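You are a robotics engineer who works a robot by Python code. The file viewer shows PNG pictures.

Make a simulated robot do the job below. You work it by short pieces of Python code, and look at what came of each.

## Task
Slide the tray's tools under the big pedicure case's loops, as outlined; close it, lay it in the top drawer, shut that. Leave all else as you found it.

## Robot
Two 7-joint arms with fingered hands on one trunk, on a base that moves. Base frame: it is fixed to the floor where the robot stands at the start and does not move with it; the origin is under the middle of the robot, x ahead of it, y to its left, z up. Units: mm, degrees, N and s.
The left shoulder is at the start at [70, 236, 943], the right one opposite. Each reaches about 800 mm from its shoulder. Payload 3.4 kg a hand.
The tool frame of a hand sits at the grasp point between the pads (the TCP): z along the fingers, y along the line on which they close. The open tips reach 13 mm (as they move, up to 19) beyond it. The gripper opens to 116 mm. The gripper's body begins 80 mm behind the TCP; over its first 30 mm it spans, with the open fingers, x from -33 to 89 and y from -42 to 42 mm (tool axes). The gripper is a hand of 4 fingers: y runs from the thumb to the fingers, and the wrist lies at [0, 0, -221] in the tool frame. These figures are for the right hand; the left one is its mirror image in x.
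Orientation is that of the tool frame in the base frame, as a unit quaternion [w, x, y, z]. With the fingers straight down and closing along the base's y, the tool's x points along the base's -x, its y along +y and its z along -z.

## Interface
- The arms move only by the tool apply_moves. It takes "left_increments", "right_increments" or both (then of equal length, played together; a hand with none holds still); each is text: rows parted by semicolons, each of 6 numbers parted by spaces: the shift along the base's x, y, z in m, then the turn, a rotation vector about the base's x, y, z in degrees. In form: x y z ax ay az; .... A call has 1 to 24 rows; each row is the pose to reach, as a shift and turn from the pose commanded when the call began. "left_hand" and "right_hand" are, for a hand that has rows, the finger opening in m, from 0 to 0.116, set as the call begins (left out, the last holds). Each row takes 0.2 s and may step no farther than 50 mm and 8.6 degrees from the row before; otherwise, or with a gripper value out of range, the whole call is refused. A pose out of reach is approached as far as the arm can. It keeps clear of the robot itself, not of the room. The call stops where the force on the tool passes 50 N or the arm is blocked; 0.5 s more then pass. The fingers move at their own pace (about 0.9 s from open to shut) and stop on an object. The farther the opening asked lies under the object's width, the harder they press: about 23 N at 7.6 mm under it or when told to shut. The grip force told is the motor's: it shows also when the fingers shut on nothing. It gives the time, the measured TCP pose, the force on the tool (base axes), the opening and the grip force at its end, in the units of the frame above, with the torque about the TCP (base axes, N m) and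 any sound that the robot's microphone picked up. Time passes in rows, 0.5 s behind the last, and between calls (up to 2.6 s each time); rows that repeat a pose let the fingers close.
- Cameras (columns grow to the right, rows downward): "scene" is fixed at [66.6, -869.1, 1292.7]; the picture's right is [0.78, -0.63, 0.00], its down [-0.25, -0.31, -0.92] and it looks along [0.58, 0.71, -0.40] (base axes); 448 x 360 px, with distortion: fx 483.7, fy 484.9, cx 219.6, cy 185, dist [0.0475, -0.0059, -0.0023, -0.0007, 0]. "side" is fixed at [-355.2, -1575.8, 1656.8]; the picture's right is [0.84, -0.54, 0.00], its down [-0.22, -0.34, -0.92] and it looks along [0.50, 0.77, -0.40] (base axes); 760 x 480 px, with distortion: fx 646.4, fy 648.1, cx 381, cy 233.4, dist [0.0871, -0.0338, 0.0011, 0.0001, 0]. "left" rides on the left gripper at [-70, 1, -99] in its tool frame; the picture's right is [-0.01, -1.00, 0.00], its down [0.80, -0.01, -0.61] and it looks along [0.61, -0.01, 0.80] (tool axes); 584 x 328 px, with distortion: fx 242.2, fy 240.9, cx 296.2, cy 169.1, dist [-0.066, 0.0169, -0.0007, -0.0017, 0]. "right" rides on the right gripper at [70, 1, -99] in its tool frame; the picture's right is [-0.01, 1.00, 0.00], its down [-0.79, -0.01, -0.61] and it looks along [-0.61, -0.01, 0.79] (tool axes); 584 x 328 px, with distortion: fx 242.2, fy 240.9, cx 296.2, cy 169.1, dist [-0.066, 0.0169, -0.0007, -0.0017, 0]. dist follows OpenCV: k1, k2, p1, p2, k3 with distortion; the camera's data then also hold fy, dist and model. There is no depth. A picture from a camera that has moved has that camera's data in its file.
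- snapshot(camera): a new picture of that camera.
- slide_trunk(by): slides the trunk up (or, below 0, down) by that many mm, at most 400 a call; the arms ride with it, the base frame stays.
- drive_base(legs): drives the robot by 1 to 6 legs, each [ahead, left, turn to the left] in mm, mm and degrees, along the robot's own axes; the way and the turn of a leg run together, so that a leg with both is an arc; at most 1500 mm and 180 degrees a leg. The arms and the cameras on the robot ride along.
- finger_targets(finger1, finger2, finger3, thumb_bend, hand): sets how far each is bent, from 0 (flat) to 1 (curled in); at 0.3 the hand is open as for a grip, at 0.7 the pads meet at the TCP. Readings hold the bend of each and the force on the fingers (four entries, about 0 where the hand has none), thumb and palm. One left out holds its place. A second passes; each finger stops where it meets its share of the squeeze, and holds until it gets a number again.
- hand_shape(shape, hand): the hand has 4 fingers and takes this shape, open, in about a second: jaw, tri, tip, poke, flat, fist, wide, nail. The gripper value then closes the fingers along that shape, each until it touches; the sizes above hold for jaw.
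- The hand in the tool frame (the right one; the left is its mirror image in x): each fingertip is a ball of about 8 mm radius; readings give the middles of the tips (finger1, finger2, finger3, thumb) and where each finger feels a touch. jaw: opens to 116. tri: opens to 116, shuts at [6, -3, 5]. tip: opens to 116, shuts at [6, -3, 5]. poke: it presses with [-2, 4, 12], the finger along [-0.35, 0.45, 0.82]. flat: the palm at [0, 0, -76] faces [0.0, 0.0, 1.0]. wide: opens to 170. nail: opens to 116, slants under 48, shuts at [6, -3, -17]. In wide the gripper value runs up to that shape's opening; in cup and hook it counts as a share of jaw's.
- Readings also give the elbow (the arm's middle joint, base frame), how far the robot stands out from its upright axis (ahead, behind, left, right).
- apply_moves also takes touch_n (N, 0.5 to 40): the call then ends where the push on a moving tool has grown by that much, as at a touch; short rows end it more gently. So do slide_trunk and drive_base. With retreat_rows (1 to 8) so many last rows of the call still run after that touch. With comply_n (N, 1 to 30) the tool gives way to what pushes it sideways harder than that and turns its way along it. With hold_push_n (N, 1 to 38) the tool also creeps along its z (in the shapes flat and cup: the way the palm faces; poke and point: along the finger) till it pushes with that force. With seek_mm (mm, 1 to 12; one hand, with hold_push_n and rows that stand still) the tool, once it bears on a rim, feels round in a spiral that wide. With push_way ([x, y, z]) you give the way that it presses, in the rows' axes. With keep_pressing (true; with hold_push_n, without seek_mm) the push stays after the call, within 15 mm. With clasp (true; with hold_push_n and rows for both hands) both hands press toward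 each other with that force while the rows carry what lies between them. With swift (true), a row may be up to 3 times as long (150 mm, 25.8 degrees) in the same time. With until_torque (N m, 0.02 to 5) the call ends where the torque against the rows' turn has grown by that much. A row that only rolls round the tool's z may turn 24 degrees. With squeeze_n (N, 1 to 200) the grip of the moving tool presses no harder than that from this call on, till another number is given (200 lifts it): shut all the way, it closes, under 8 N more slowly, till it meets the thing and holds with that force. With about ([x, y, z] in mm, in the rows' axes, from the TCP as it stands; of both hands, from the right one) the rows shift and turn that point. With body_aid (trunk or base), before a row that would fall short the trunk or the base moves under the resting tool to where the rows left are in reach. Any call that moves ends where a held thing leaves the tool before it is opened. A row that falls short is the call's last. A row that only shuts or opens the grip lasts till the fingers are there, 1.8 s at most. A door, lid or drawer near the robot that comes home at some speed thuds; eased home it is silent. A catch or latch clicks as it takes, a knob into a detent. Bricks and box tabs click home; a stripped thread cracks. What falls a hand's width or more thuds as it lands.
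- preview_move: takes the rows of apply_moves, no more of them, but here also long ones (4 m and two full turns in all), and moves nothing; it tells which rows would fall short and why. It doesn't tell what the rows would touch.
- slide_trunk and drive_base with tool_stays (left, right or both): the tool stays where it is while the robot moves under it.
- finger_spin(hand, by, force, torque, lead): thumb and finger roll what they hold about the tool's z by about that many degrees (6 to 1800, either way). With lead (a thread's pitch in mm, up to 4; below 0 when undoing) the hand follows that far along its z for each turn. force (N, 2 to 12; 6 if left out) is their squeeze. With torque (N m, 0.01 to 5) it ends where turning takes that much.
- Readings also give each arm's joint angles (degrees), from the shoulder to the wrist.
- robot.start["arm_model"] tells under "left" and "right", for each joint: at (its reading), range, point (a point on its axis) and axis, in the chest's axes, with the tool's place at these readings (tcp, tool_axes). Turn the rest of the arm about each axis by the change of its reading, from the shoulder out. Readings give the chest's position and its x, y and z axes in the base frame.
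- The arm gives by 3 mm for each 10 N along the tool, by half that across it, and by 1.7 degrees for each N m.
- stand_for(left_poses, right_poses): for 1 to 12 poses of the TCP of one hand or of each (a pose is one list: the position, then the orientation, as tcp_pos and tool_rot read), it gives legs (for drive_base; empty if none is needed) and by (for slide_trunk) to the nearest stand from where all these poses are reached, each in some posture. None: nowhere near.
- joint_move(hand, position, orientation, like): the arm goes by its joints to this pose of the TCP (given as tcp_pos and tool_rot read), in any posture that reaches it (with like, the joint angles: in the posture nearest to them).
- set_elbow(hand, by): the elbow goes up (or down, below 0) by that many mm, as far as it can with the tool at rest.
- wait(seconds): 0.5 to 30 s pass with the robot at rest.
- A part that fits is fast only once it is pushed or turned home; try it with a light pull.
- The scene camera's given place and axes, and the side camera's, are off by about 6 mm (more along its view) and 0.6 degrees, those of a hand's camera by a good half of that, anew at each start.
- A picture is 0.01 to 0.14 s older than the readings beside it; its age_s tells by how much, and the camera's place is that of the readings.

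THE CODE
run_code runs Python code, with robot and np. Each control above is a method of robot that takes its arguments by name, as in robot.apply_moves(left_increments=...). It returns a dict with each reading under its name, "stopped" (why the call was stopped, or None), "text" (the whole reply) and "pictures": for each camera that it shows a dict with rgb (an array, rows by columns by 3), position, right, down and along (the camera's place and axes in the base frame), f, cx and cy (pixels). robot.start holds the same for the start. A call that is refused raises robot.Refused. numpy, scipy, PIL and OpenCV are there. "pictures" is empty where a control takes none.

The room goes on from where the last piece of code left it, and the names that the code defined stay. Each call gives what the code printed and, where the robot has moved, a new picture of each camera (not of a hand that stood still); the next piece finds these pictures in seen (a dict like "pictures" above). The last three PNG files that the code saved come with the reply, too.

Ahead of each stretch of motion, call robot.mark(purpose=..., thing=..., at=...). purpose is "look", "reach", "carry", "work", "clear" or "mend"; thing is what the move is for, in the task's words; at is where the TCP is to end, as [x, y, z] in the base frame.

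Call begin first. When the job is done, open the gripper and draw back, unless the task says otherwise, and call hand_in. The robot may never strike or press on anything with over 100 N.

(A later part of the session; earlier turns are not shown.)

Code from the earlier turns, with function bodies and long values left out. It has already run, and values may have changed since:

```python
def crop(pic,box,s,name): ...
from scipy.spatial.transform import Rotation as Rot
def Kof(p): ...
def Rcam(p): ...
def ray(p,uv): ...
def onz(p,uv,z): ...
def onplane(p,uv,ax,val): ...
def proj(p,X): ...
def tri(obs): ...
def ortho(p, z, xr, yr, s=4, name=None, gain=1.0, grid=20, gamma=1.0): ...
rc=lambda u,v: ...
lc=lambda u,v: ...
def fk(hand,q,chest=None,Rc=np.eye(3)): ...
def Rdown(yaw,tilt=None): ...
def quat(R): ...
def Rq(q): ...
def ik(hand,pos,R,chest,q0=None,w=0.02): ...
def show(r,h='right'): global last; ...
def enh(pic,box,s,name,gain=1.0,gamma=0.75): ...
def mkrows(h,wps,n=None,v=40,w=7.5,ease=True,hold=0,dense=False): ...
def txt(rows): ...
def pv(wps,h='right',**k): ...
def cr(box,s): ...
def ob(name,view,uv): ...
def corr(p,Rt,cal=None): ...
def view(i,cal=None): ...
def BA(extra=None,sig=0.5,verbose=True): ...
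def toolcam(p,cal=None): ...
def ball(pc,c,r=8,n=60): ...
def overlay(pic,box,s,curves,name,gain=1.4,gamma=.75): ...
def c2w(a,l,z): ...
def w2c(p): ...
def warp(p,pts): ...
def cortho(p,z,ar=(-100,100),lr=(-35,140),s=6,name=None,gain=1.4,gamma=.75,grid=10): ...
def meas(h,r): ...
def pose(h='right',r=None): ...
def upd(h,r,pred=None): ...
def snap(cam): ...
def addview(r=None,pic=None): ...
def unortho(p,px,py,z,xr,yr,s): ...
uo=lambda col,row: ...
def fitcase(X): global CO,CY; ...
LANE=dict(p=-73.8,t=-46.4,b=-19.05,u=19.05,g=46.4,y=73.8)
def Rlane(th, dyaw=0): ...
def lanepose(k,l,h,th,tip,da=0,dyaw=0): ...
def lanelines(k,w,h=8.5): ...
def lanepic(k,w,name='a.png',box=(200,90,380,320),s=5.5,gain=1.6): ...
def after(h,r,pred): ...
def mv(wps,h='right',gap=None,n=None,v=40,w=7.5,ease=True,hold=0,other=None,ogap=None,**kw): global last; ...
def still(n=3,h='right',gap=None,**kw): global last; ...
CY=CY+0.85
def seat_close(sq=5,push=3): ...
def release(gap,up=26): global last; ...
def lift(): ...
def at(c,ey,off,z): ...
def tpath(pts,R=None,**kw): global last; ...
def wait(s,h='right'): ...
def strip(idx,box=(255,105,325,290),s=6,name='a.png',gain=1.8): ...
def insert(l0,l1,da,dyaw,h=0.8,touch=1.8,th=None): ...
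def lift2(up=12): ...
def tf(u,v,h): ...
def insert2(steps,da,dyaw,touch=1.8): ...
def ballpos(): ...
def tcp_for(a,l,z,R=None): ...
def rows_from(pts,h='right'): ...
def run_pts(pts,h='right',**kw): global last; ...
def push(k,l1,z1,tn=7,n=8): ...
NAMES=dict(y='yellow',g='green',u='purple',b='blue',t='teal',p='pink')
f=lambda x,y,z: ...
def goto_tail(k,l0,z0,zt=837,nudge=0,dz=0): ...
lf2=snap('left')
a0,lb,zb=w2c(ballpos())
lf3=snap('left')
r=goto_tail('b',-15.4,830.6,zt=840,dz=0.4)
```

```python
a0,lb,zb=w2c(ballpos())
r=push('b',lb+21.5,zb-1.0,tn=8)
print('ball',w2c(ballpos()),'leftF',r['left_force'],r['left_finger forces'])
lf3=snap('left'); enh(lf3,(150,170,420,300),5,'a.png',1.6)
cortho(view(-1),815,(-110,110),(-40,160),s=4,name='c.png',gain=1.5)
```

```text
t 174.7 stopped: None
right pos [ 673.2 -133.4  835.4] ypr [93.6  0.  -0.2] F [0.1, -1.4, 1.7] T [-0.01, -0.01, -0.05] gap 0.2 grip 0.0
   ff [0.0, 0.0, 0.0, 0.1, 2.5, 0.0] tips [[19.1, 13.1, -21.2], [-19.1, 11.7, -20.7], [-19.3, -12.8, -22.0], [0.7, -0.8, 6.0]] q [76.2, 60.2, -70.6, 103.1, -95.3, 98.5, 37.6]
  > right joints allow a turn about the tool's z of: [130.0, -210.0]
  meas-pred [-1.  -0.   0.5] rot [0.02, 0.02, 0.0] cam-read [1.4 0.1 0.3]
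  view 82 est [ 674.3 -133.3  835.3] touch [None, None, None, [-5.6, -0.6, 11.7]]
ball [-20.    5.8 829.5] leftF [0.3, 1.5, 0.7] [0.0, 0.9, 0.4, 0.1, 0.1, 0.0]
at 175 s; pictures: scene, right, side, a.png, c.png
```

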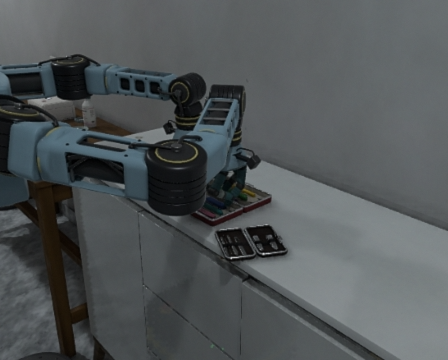

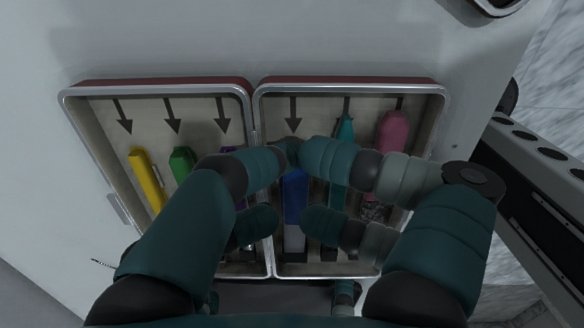

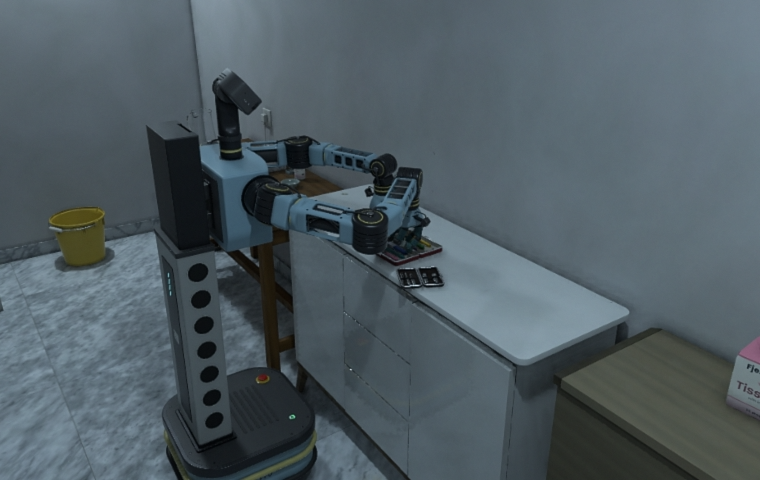

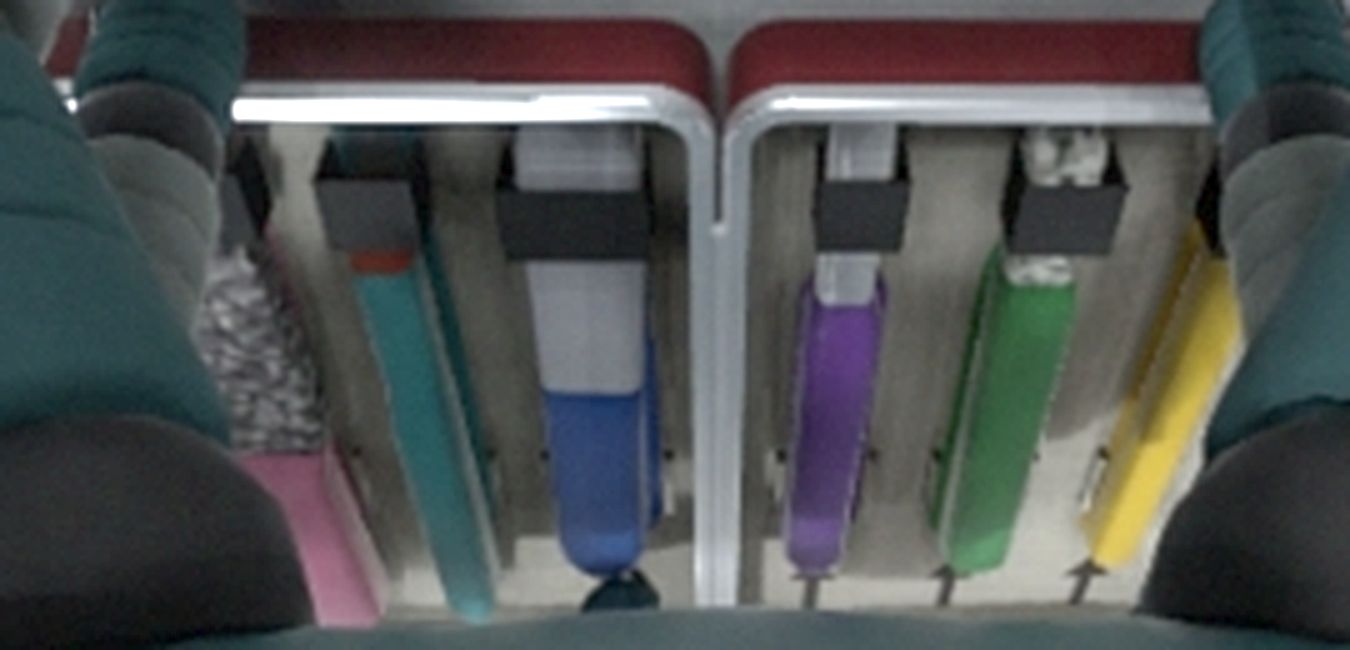

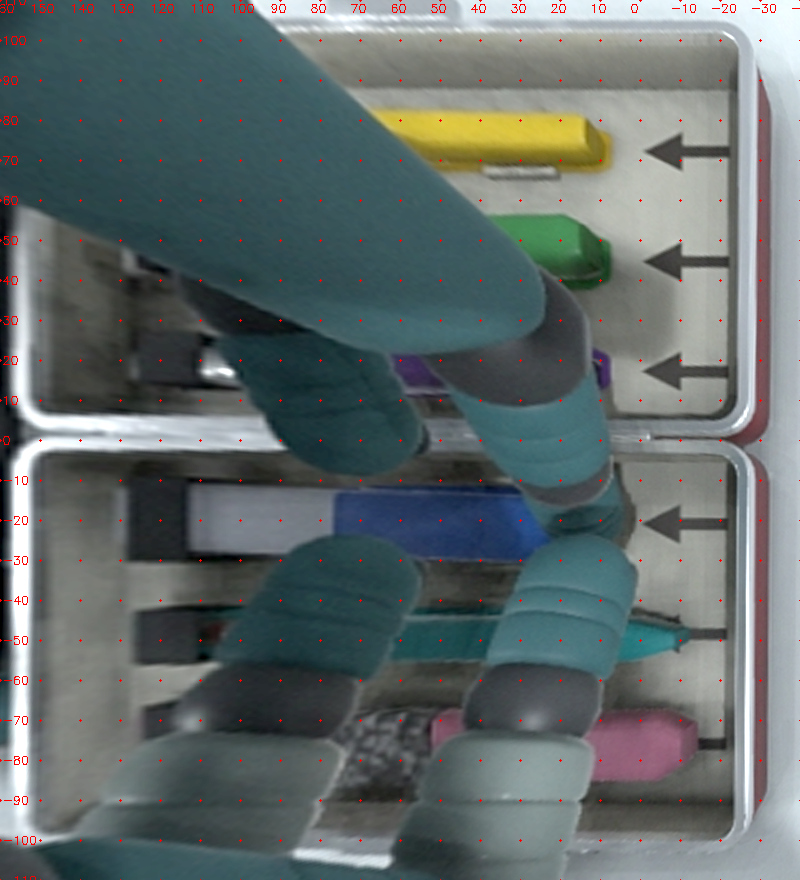

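```python
LANE['t']=-48.0; LANE['p']=-75.4
r=goto_tail('t',-15.0,830.2,zt=837.5,nudge=1.0,dz=0.3)
print('ball',w2c(ballpos()))
cortho(view(-1),815,(-110,110),(-40,160),s=4,name='c.png',gain=1.5)
rt=snap('right'); enh(rt,(180,80,400,300),5,'b.png',1.5)
```

```text
t 176.9 stopped: None
right pos [ 647.8 -155.7  836.1] ypr [93.6  0.  -0.2] F [-0.5, 0.5, 0.0] T [0.0, 0.06, 0.0] gap 0.2 grip 0.1
   ff [0.0, 0.1, 0.0, 0.0, 0.0, 0.0] tips [[19.1, 13.1, -21.2], [-19.1, 11.7, -20.7], [-19.3, -12.8, -22.0], [0.7, 0.0, 5.2]] q [74.6, 67.7, -69.5, 109.5, -93.7, 97.6, 36.7]
  > right joints allow a turn about the tool's z of: [130.0, -200.0]
  meas-pred [ 0.3  0.3 -0.2] rot [0.01, 0.01, 0.0] cam-read [0.4 0.3 0.1]
  view 83 est [ 647.9 -155.7  836.2] touch None
ball [-47.8 -14.8 830.4]
at 177 s; pictures: scene, right, side, c.png, b.png
```

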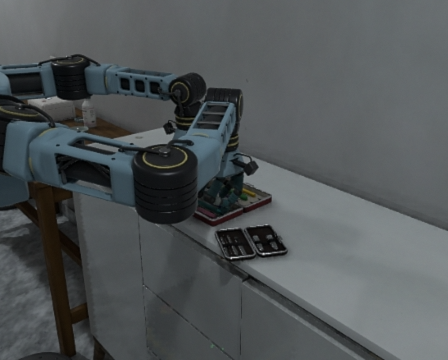

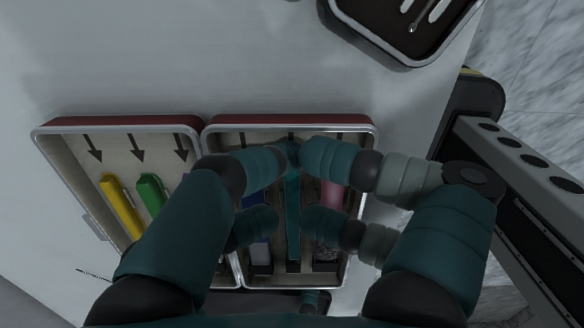

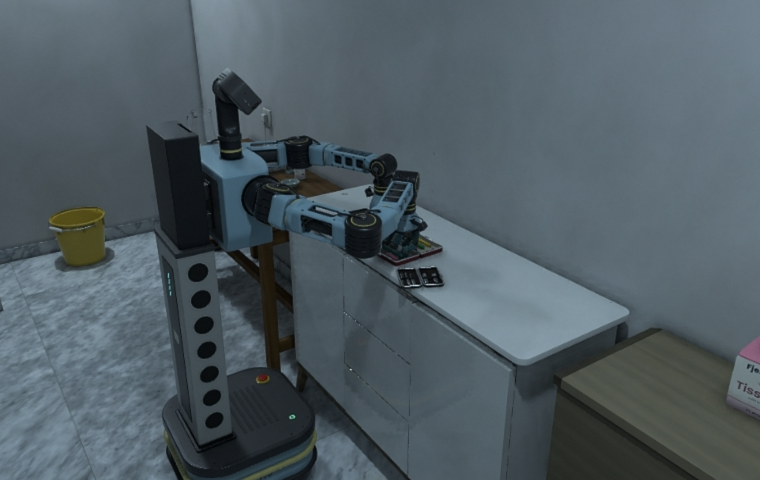

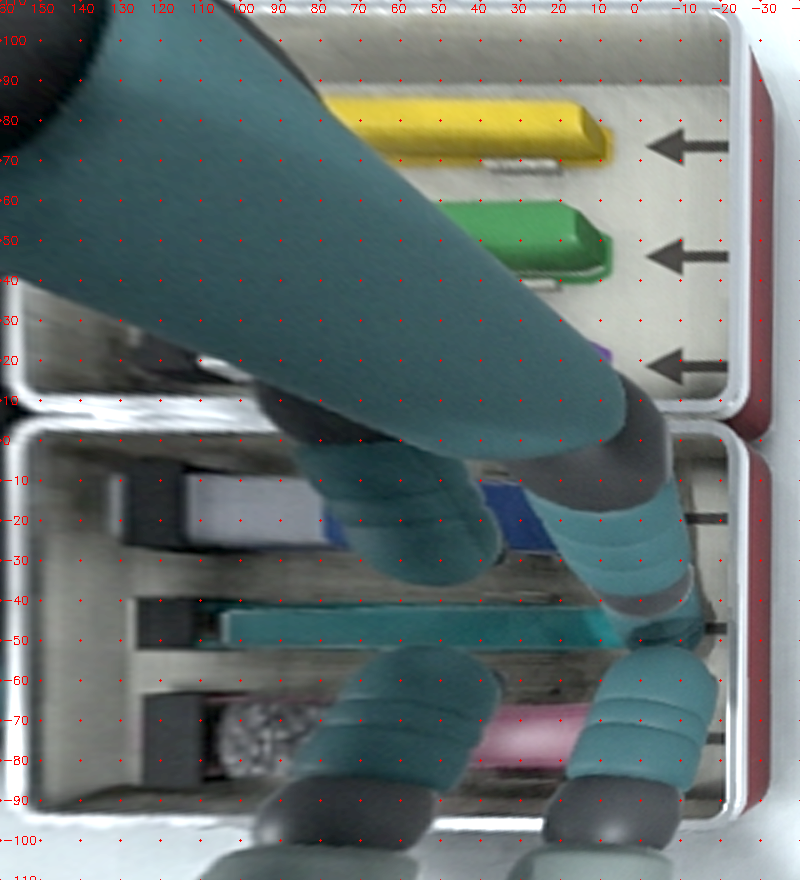

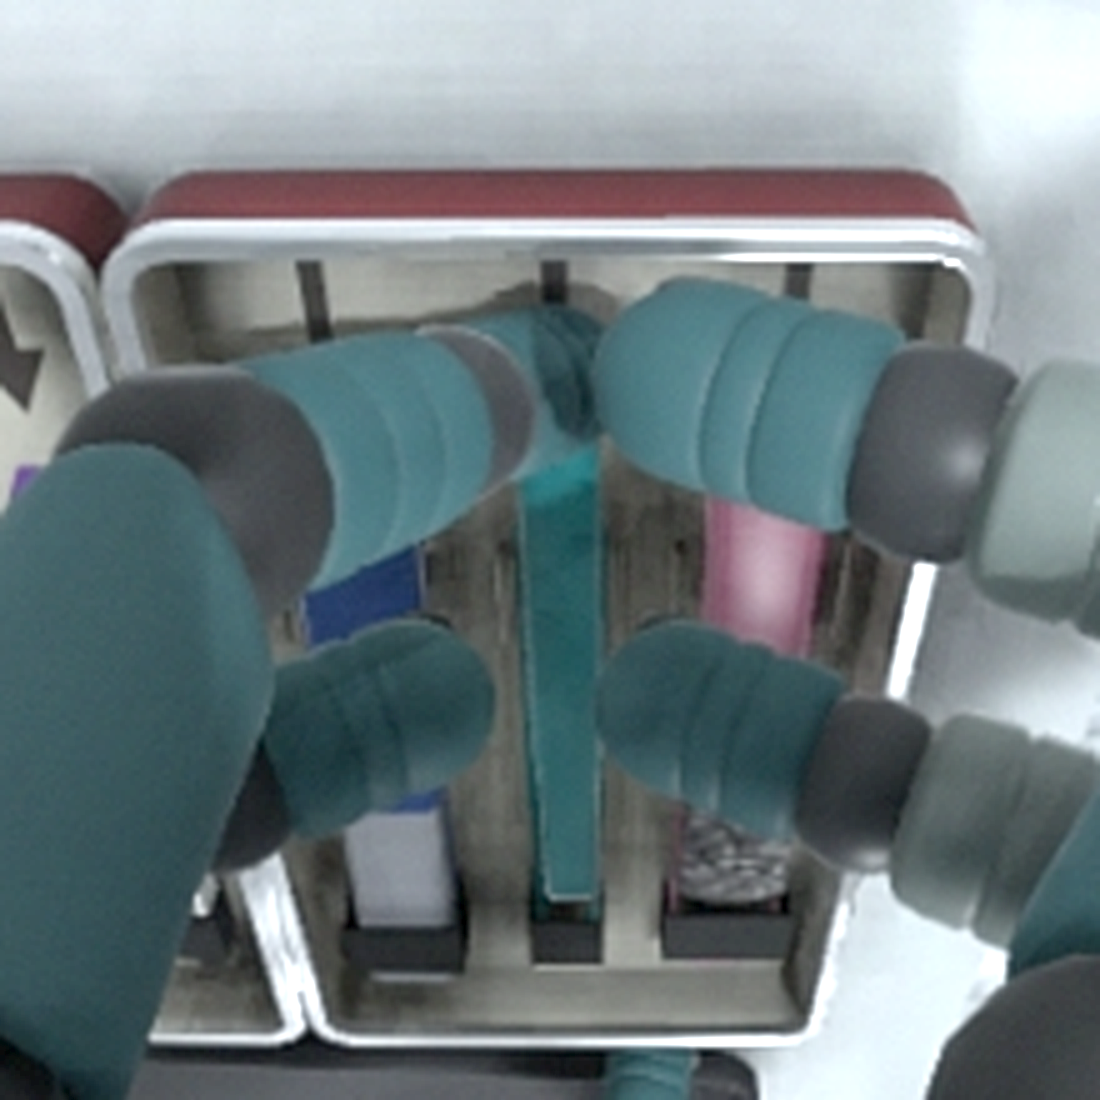

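```python
LANE['t']=-47.3
a0,lb,zb=w2c(ballpos())
r=push('t',5.8,zb-1.8,tn=8)
print('ball',w2c(ballpos()),'leftF',r['left_force'],r['left_finger forces'])
lf3=snap('left'); enh(lf3,(150,170,420,300),5,'a.png',1.6)
cortho(view(-1),815,(-110,110),(-40,160),s=4,name='c.png',gain=1.5)
```

```text
t 179.0 stopped: None
right pos [ 647.4 -135.8  835. ] ypr [93.6  0.1 -0.2] F [0.6, -1.0, 4.3] T [-0.03, 0.02, 0.01] gap 0.2 grip 0.0
   ff [0.0, 0.1, 0.0, 0.0, 4.4, 0.0] tips [[19.1, 13.1, -21.2], [-19.1, 11.7, -20.7], [-19.3, -12.8, -22.0], [1.2, -0.6, 6.4]] q [74.6, 65.0, -69.6, 110.4, -94.2, 98.0, 40.1]
  > right joints allow a turn about the tool's z of: [130.0, -210.0]
  meas-pred [0.4 0.  0.5] rot [-0.08, -0.08, -0.0] cam-read [ 0.3  1.6 -0.2]
  view 84 est [ 647.4 -135.   834.7] touch [None, None, None, [-2.7, -0.1, 12.5]]
ball [-47.    5.8 828.9] leftF [-0.1, 0.2, 0.3] [0.0, 0.5, 0.1, 0.1, 0.0, 0.0]
at 179 s; pictures: scene, right, side, a.png, c.png
```

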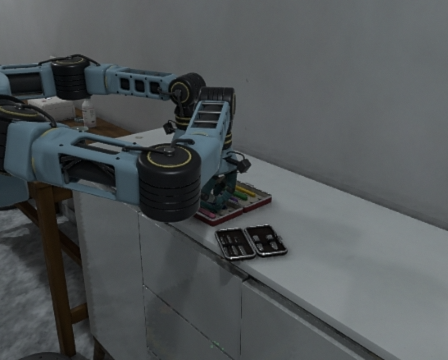

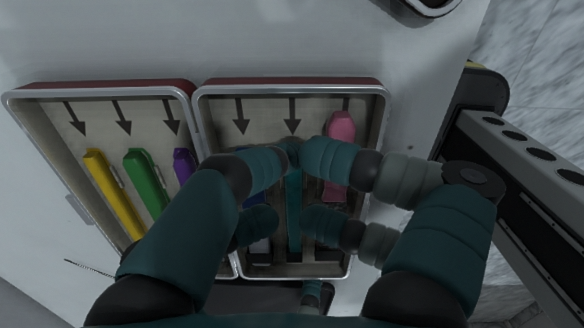

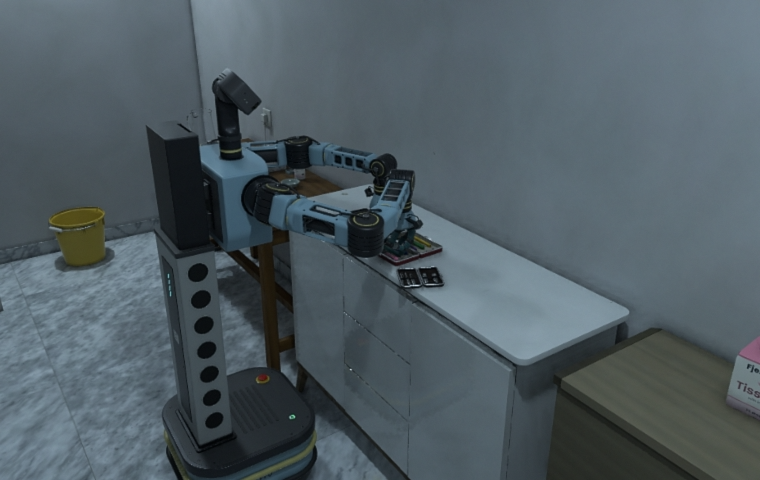

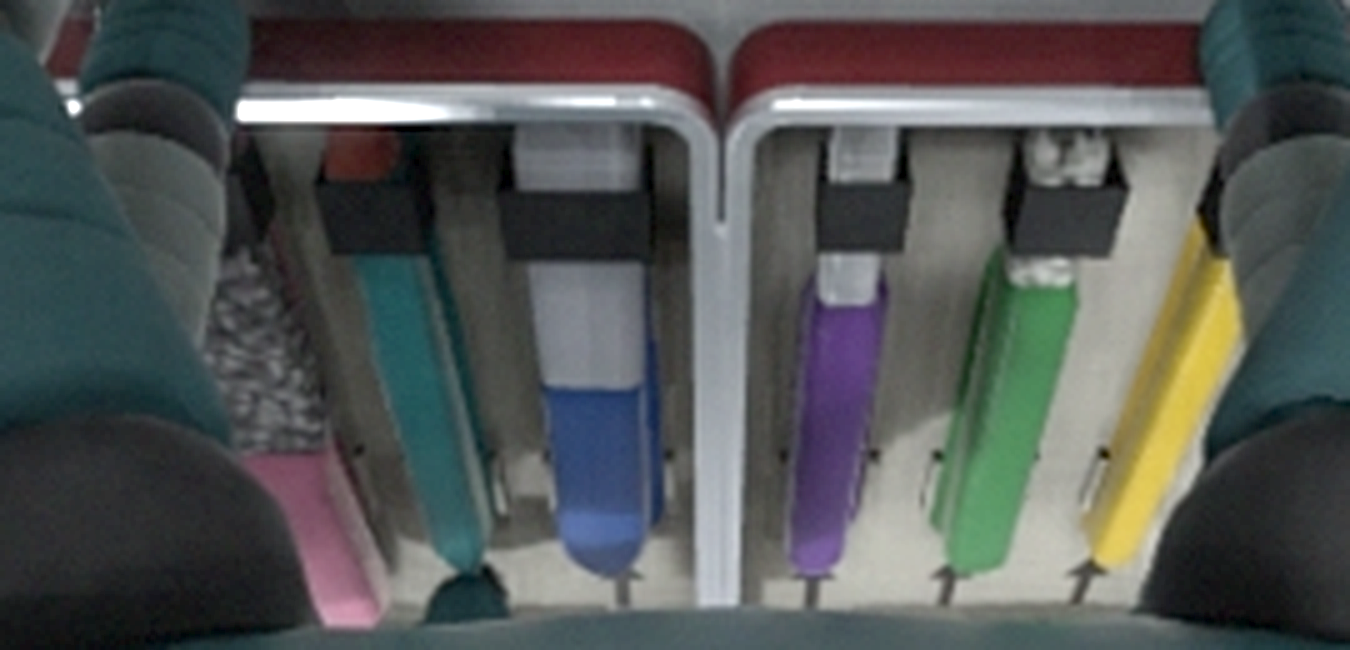

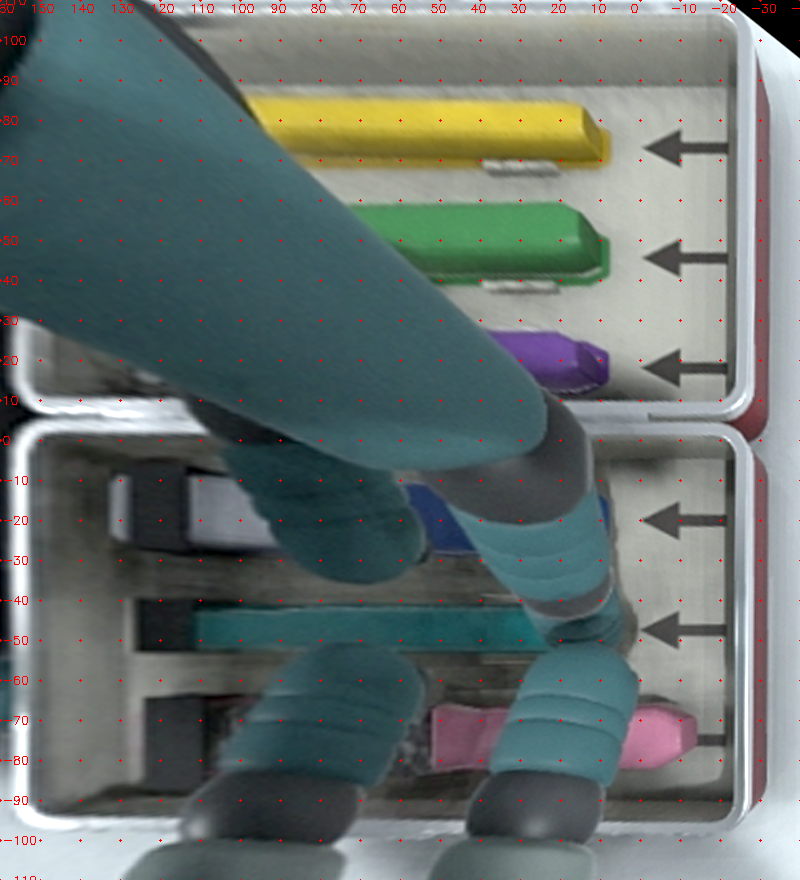

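```python
f=lambda x,y,z:w2c(onz(lf3,(150+x/5-0.5,170+y/5-0.5),z))
print('teal',f(475,617,821),f(462,570,821))
LANE['p']=-74.6
r=goto_tail('p',-16.6,830.4,zt=837.5,nudge=1.5,dz=1.0)
print('ball',w2c(ballpos()))
cortho(view(-1),815,(-110,110),(-40,160),s=4,name='c.png',gain=1.5)
rt=snap('right'); enh(rt,(180,80,400,300),5,'b.png',1.5)
```

```text
teal [-48.4  -4.9 821. ] [-48.3  13.6 821. ]
t 181.2 stopped: None
right pos [ 621.  -157.7  836. ] ypr [93.7 -0.1 -0.2] F [0.8, -1.0, 5.2] T [0.01, -0.02, -0.02] gap 0.2 grip 0.0
   ff [0.0, 0.1, 0.1, 0.0, 4.9, 0.0] tips [[19.1, 13.1, -21.2], [-19.1, 11.7, -20.7], [-19.3, -12.8, -22.0], [0.8, 1.5, 6.3]] q [73.3, 72.5, -68.3, 115.7, -92.3, 96.9, 38.3]
  > right joints allow a turn about the tool's z of: [130.0, -210.0]
  meas-pred [ 0.4  1.4 -0.7] rot [0.13, -0.03, 0.08] cam-read [1.2 0.1 1.1]
  view 85 est [ 621.4 -158.2  836.8] touch [None, None, None, [-2.2, -1.3, 14.4]]
ball [-74.3 -15.8 831. ]
at 181 s; pictures: scene, right, side, c.png, b.png
```

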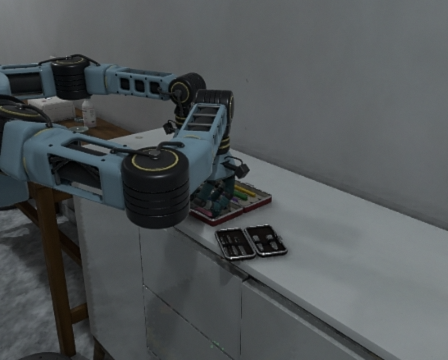

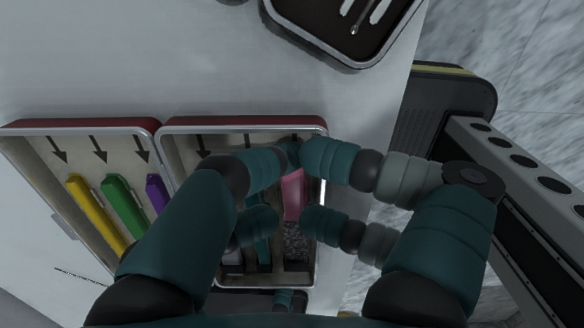

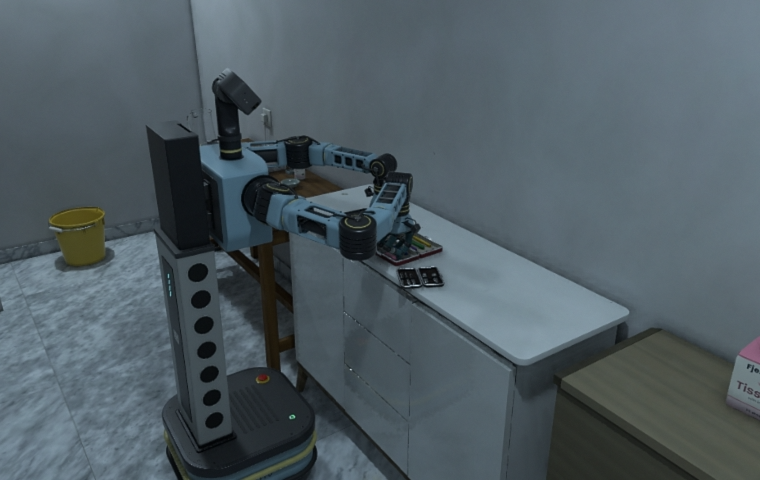

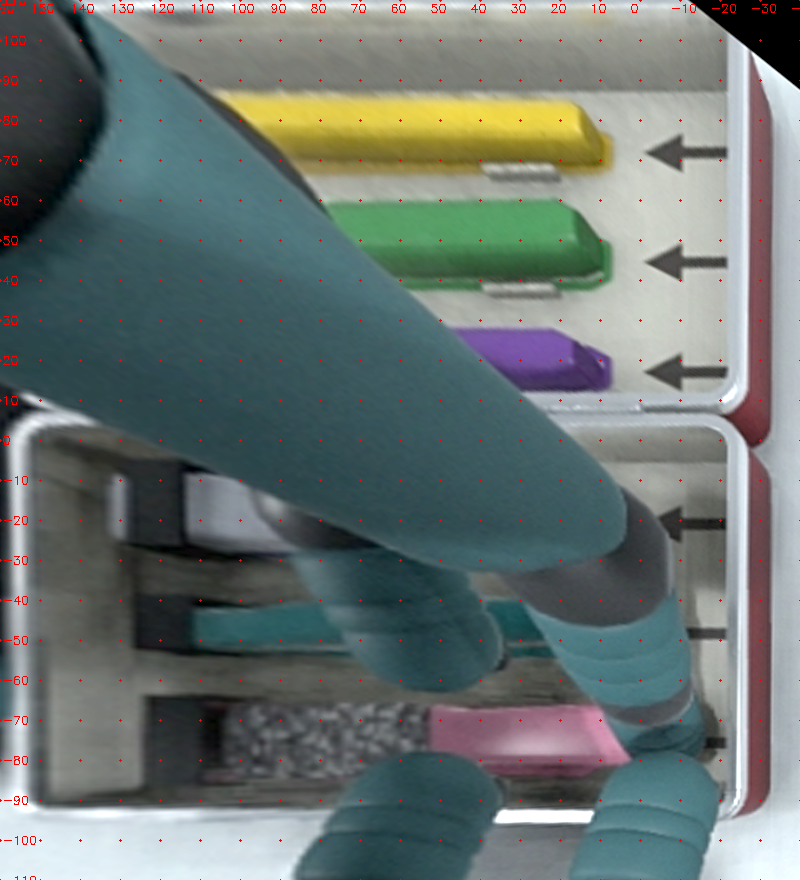

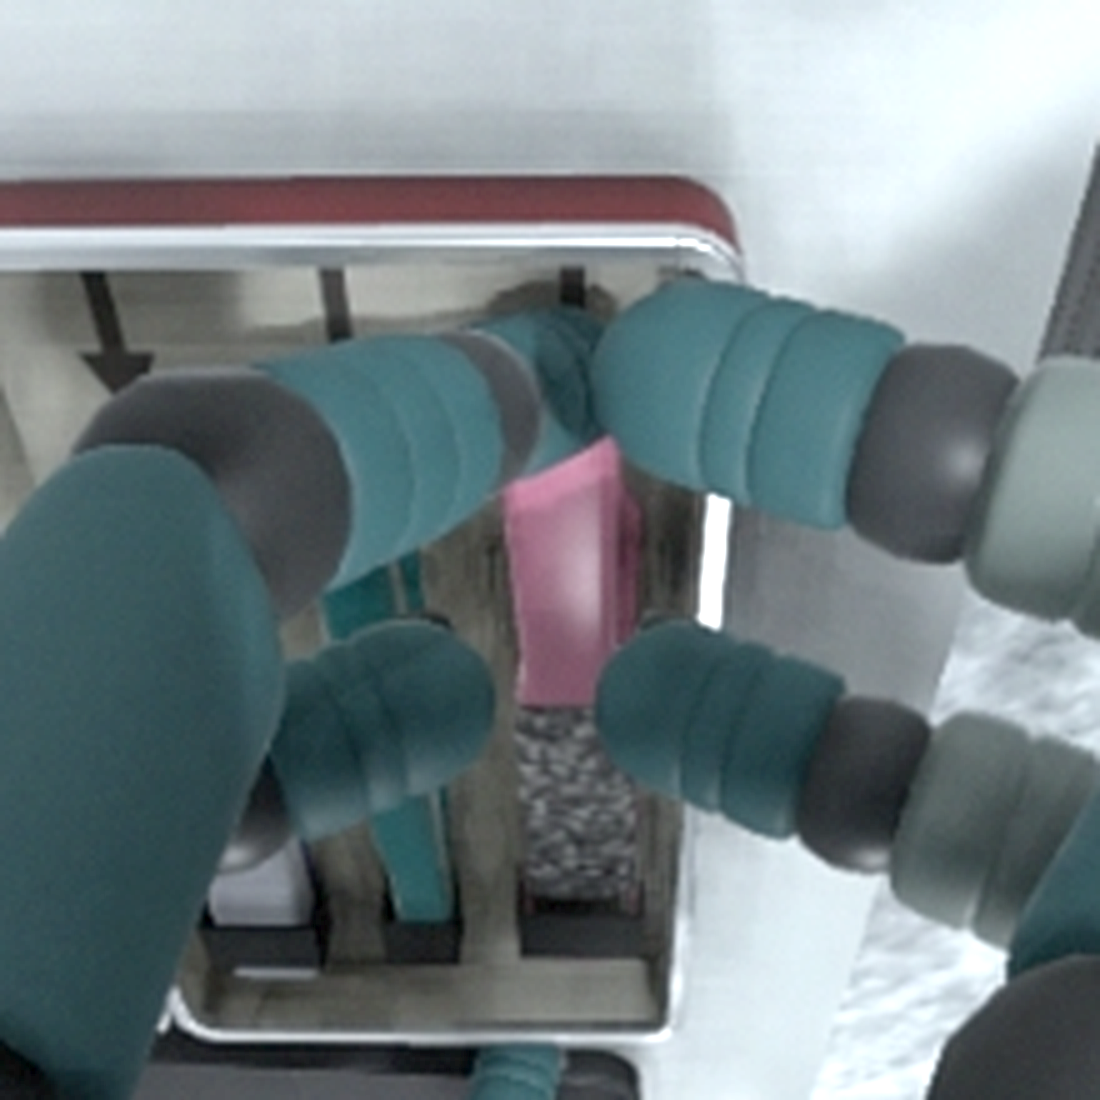

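```python
LANE['p']=-75.0
a0,lb,zb=w2c(ballpos())
r=push('p',lb+23.6,zb+0.3,tn=7,n=9)
print('ball',w2c(ballpos()),'leftF',r['left_force'],r['left_finger forces'])
lf3=snap('left'); enh(lf3,(150,170,420,300),5,'a.png',1.6)
cortho(view(-1),815,(-110,110),(-40,160),s=4,name='c.png',gain=1.5)
```

```text
t 183.7 stopped: None
right pos [ 618.9 -135.3  836.3] ypr [93.7  0.  -0.2] F [0.3, -0.2, 1.9] T [0.01, 0.0, 0.02] gap 0.2 grip 0.0
   ff [0.0, 0.0, 0.0, 0.0, 2.1, 0.0] tips [[19.1, 13.1, -21.2], [-19.1, 11.7, -20.7], [-19.3, -12.8, -22.0], [1.2, 1.1, 5.8]] q [73.3, 69.6, -68.4, 117.3, -92.7, 97.7, 42.6]
  > right joints allow a turn about the tool's z of: [130.0, -210.0]
  meas-pred [-0.8 -0.9  0.1] rot [-0.03, 0.07, 0.03] cam-read [-0.8 -0.7  1.8]
  view 86 est [ 618.8 -135.3  837.2] touch [None, None, None, [-2.3, -1.6, 13.6]]
ball [-75.5   7.3 831.4] leftF [0.5, 1.9, 0.1] [0.0, 0.6, 0.1, 0.0, 0.0, 0.0]
at 184 s; pictures: scene, right, side, a.png, c.png
```

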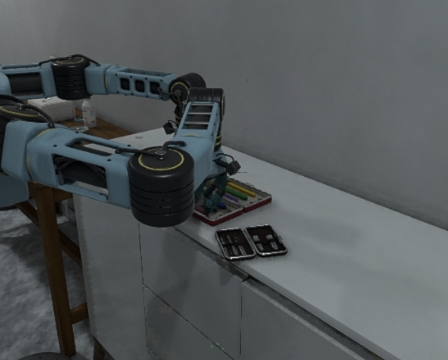

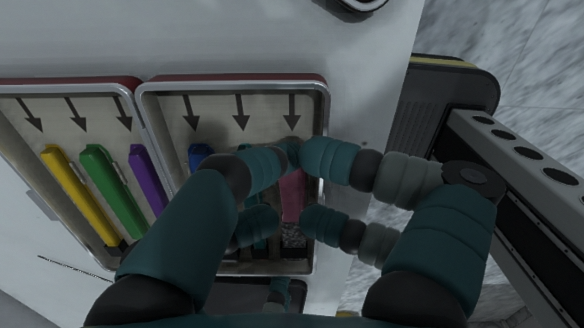

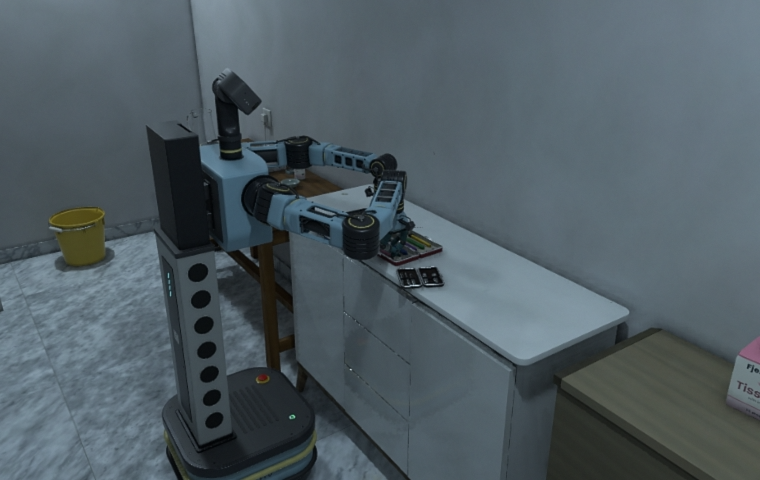

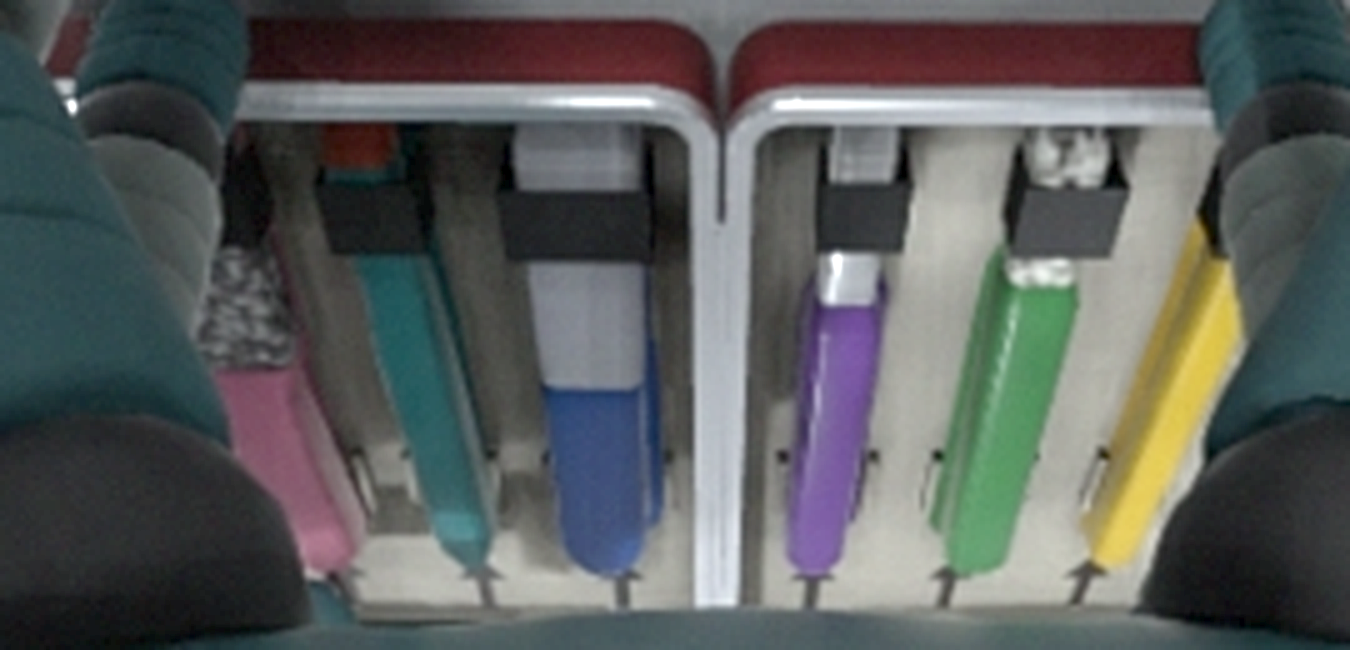

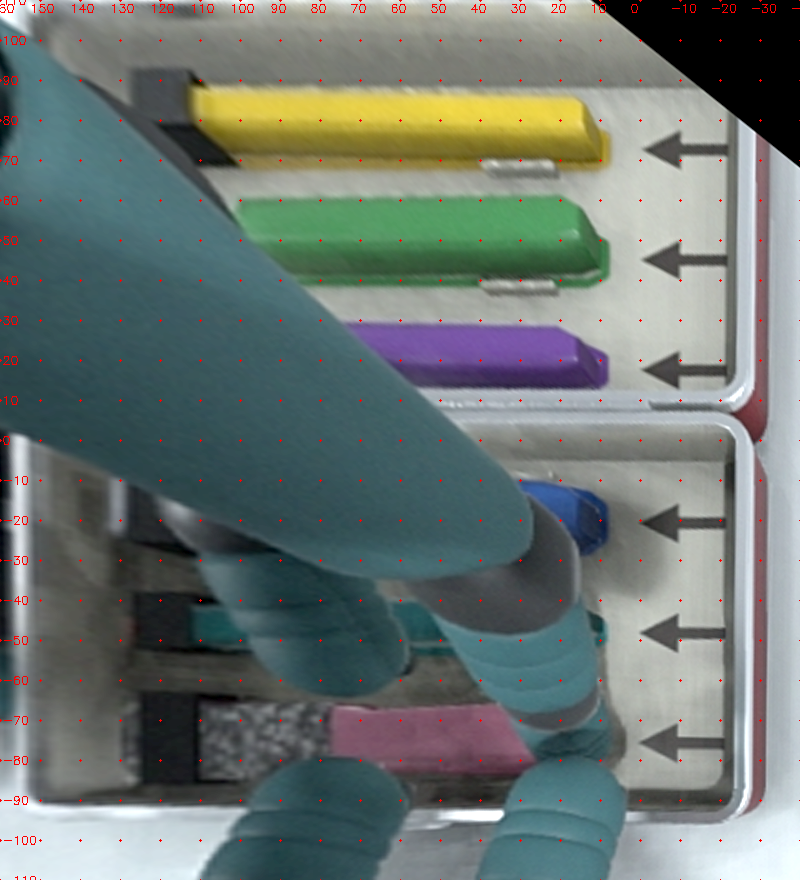

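```python
ADIR=c2w(1,0,0)-c2w(0,0,0); LDIR=c2w(0,1,0)-c2w(0,0,0)
def lean(deg): return Rot.from_rotvec(np.radians(deg)*ADIR).as_matrix()@Rdown(90+CY)
BALL=np.array([1.0,0.6,5.8]); BALLL=BALL*[-1,1,1]
RRc=lean(28); RLc=lean(-28)
def tR(a,l,z,R=None): R=RRc if R is None else R; return c2w(a,l,z)-R@BALL
def tL(a,l,z,R=None): R=RLc if R is None else R; return c2w(a,l,z)-R@BALLL
ZH=827.0
def arc(th,a0=72,z0=821.5):
    t=np.radians(th); dz=z0-ZH
    return a0*np.cos(t)-dz*np.sin(t), ZH+a0*np.sin(t)+dz*np.cos(t)
wR=[(tR(72,-46,838),RRc)]+[(tR(arc(t)[0],-38,arc(t)[1]),RRc) for t in range(0,181,30)]
wL=[(tL(72,146,845),RLc)]+[(tL(arc(t)[0],139,arc(t)[1]),RLc) for t in range(0,181,30)]
def pv2(wR=None,wL=None):
    a={}
    for h,w in (('right',wR),('left',wL)):
        if w is None: continue
        p0,R0=pose(h); a[h+'_increments']=txt([np.r_[(np.array(p)-p0)/1000,np.degrees(Rot.from_matrix(R@R0.T).as_rotvec())] for p,R in w])
    r=robot.preview_move(**a); print(r['text'])
pv2(wR,wL)
```

```text
every row is in reach
left fingertips at the last pose, as now bent (base frame): [[550.0, 7.0, 826.0], [553.0, -26.0, 843.0], [678.0, -19.0, 843.0], [676.0, 15.0, 825.0]]
right fingertips at the last pose, as now bent (base frame): [[614.0, -211.0, 846.0], [613.0, -177.0, 864.0], [638.0, -176.0, 864.0], [625.0, -181.0, 831.0]]
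at 184 s; pictures: scene, side
```

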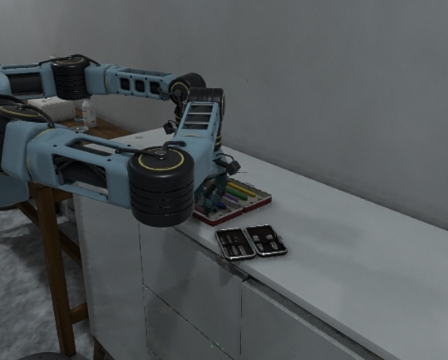

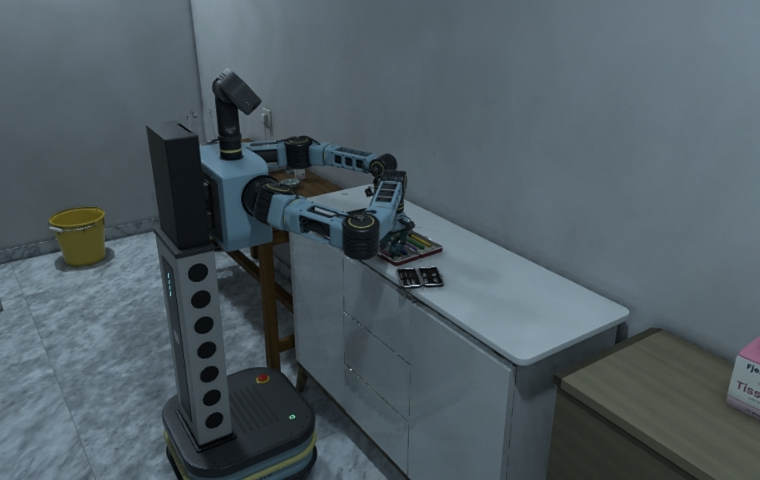

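```python
robot.mark(purpose='reach',thing='big pedicure case (its lid half, to close it)',at=tR(72,-39,821.5).round(1).tolist())
pr,Rr=pose('right'); pl,Rl=pose('left')
wr=[(pr+[0,0,16],None),(tR(10,-22,858,lean(14)),lean(14)),(tR(72,-47,842),RRc)]
wl=[(pl+2*LDIR+[0,0,14],None),(c2w(14,163,866),lean(-6)),(c2w(30,160,880),lean(-14))]
r=mv(wr,n=11,other=wl)
lf=snap('left'); enh(lf,(150,90,440,290),4.5,'a.png',1.5)
cortho(lf,816,(-110,110),(-40,160),s=5,name='b.png',gain=1.5)
print(w2c(ballpos()))
```

```text
t 186.6 stopped: None
left pos [714.9  23.1 879.1] ypr [93.4 14.1  0.1] F [0.0, 0.3, -0.4] T [0.0, -0.02, 0.02] gap 109.6 grip 0.0
   ff [0.0, 0.2, 0.0, 0.0, 0.1, 0.0] tips [[-18.5, 62.9, 3.6], [18.5, 62.9, 3.6], [18.8, -62.9, 5.5], [-19.5, -62.5, 5.0]] q [93.8, -6.3, -85.4, 54.7, -83.4, 82.7, 64.7]
right pos [ 769.6 -185.5  846.4] ypr [ 93.5 -27.9   0.2] F [0.5, 0.1, 0.7] T [-0.04, 0.01, 0.0] gap 0.2 grip 0.1
   ff [0.0, 0.0, 0.0, 0.1, 0.1, 0.1] tips [[19.1, 13.1, -21.2], [-19.1, 11.7, -20.7], [-19.3, -12.8, -22.0], [1.2, 1.1, 5.8]] q [76.9, 47.6, -63.3, 52.9, -79.2, 97.7, 2.2]
  > left joints allow a turn about the tool's z of: [230.0, -110.0]
  > right joints allow a turn about the tool's z of: [170.0, -170.0]
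  meas-pred [ 0.8 -1.3 -1.6] rot [-0.09, 0.2, 0.04] cam-read [ 0.   1.5 -0.9]
  view 87 est [ 769.6 -184.8  846. ] touch None
  meas-pred [ 1.4  0.8 -0.9] rot [-0.15, 0.09, -0.09] 
[ 72.7 -48.3 840.4]
at 187 s; pictures: scene, right, left, side, a.png, b.png
```

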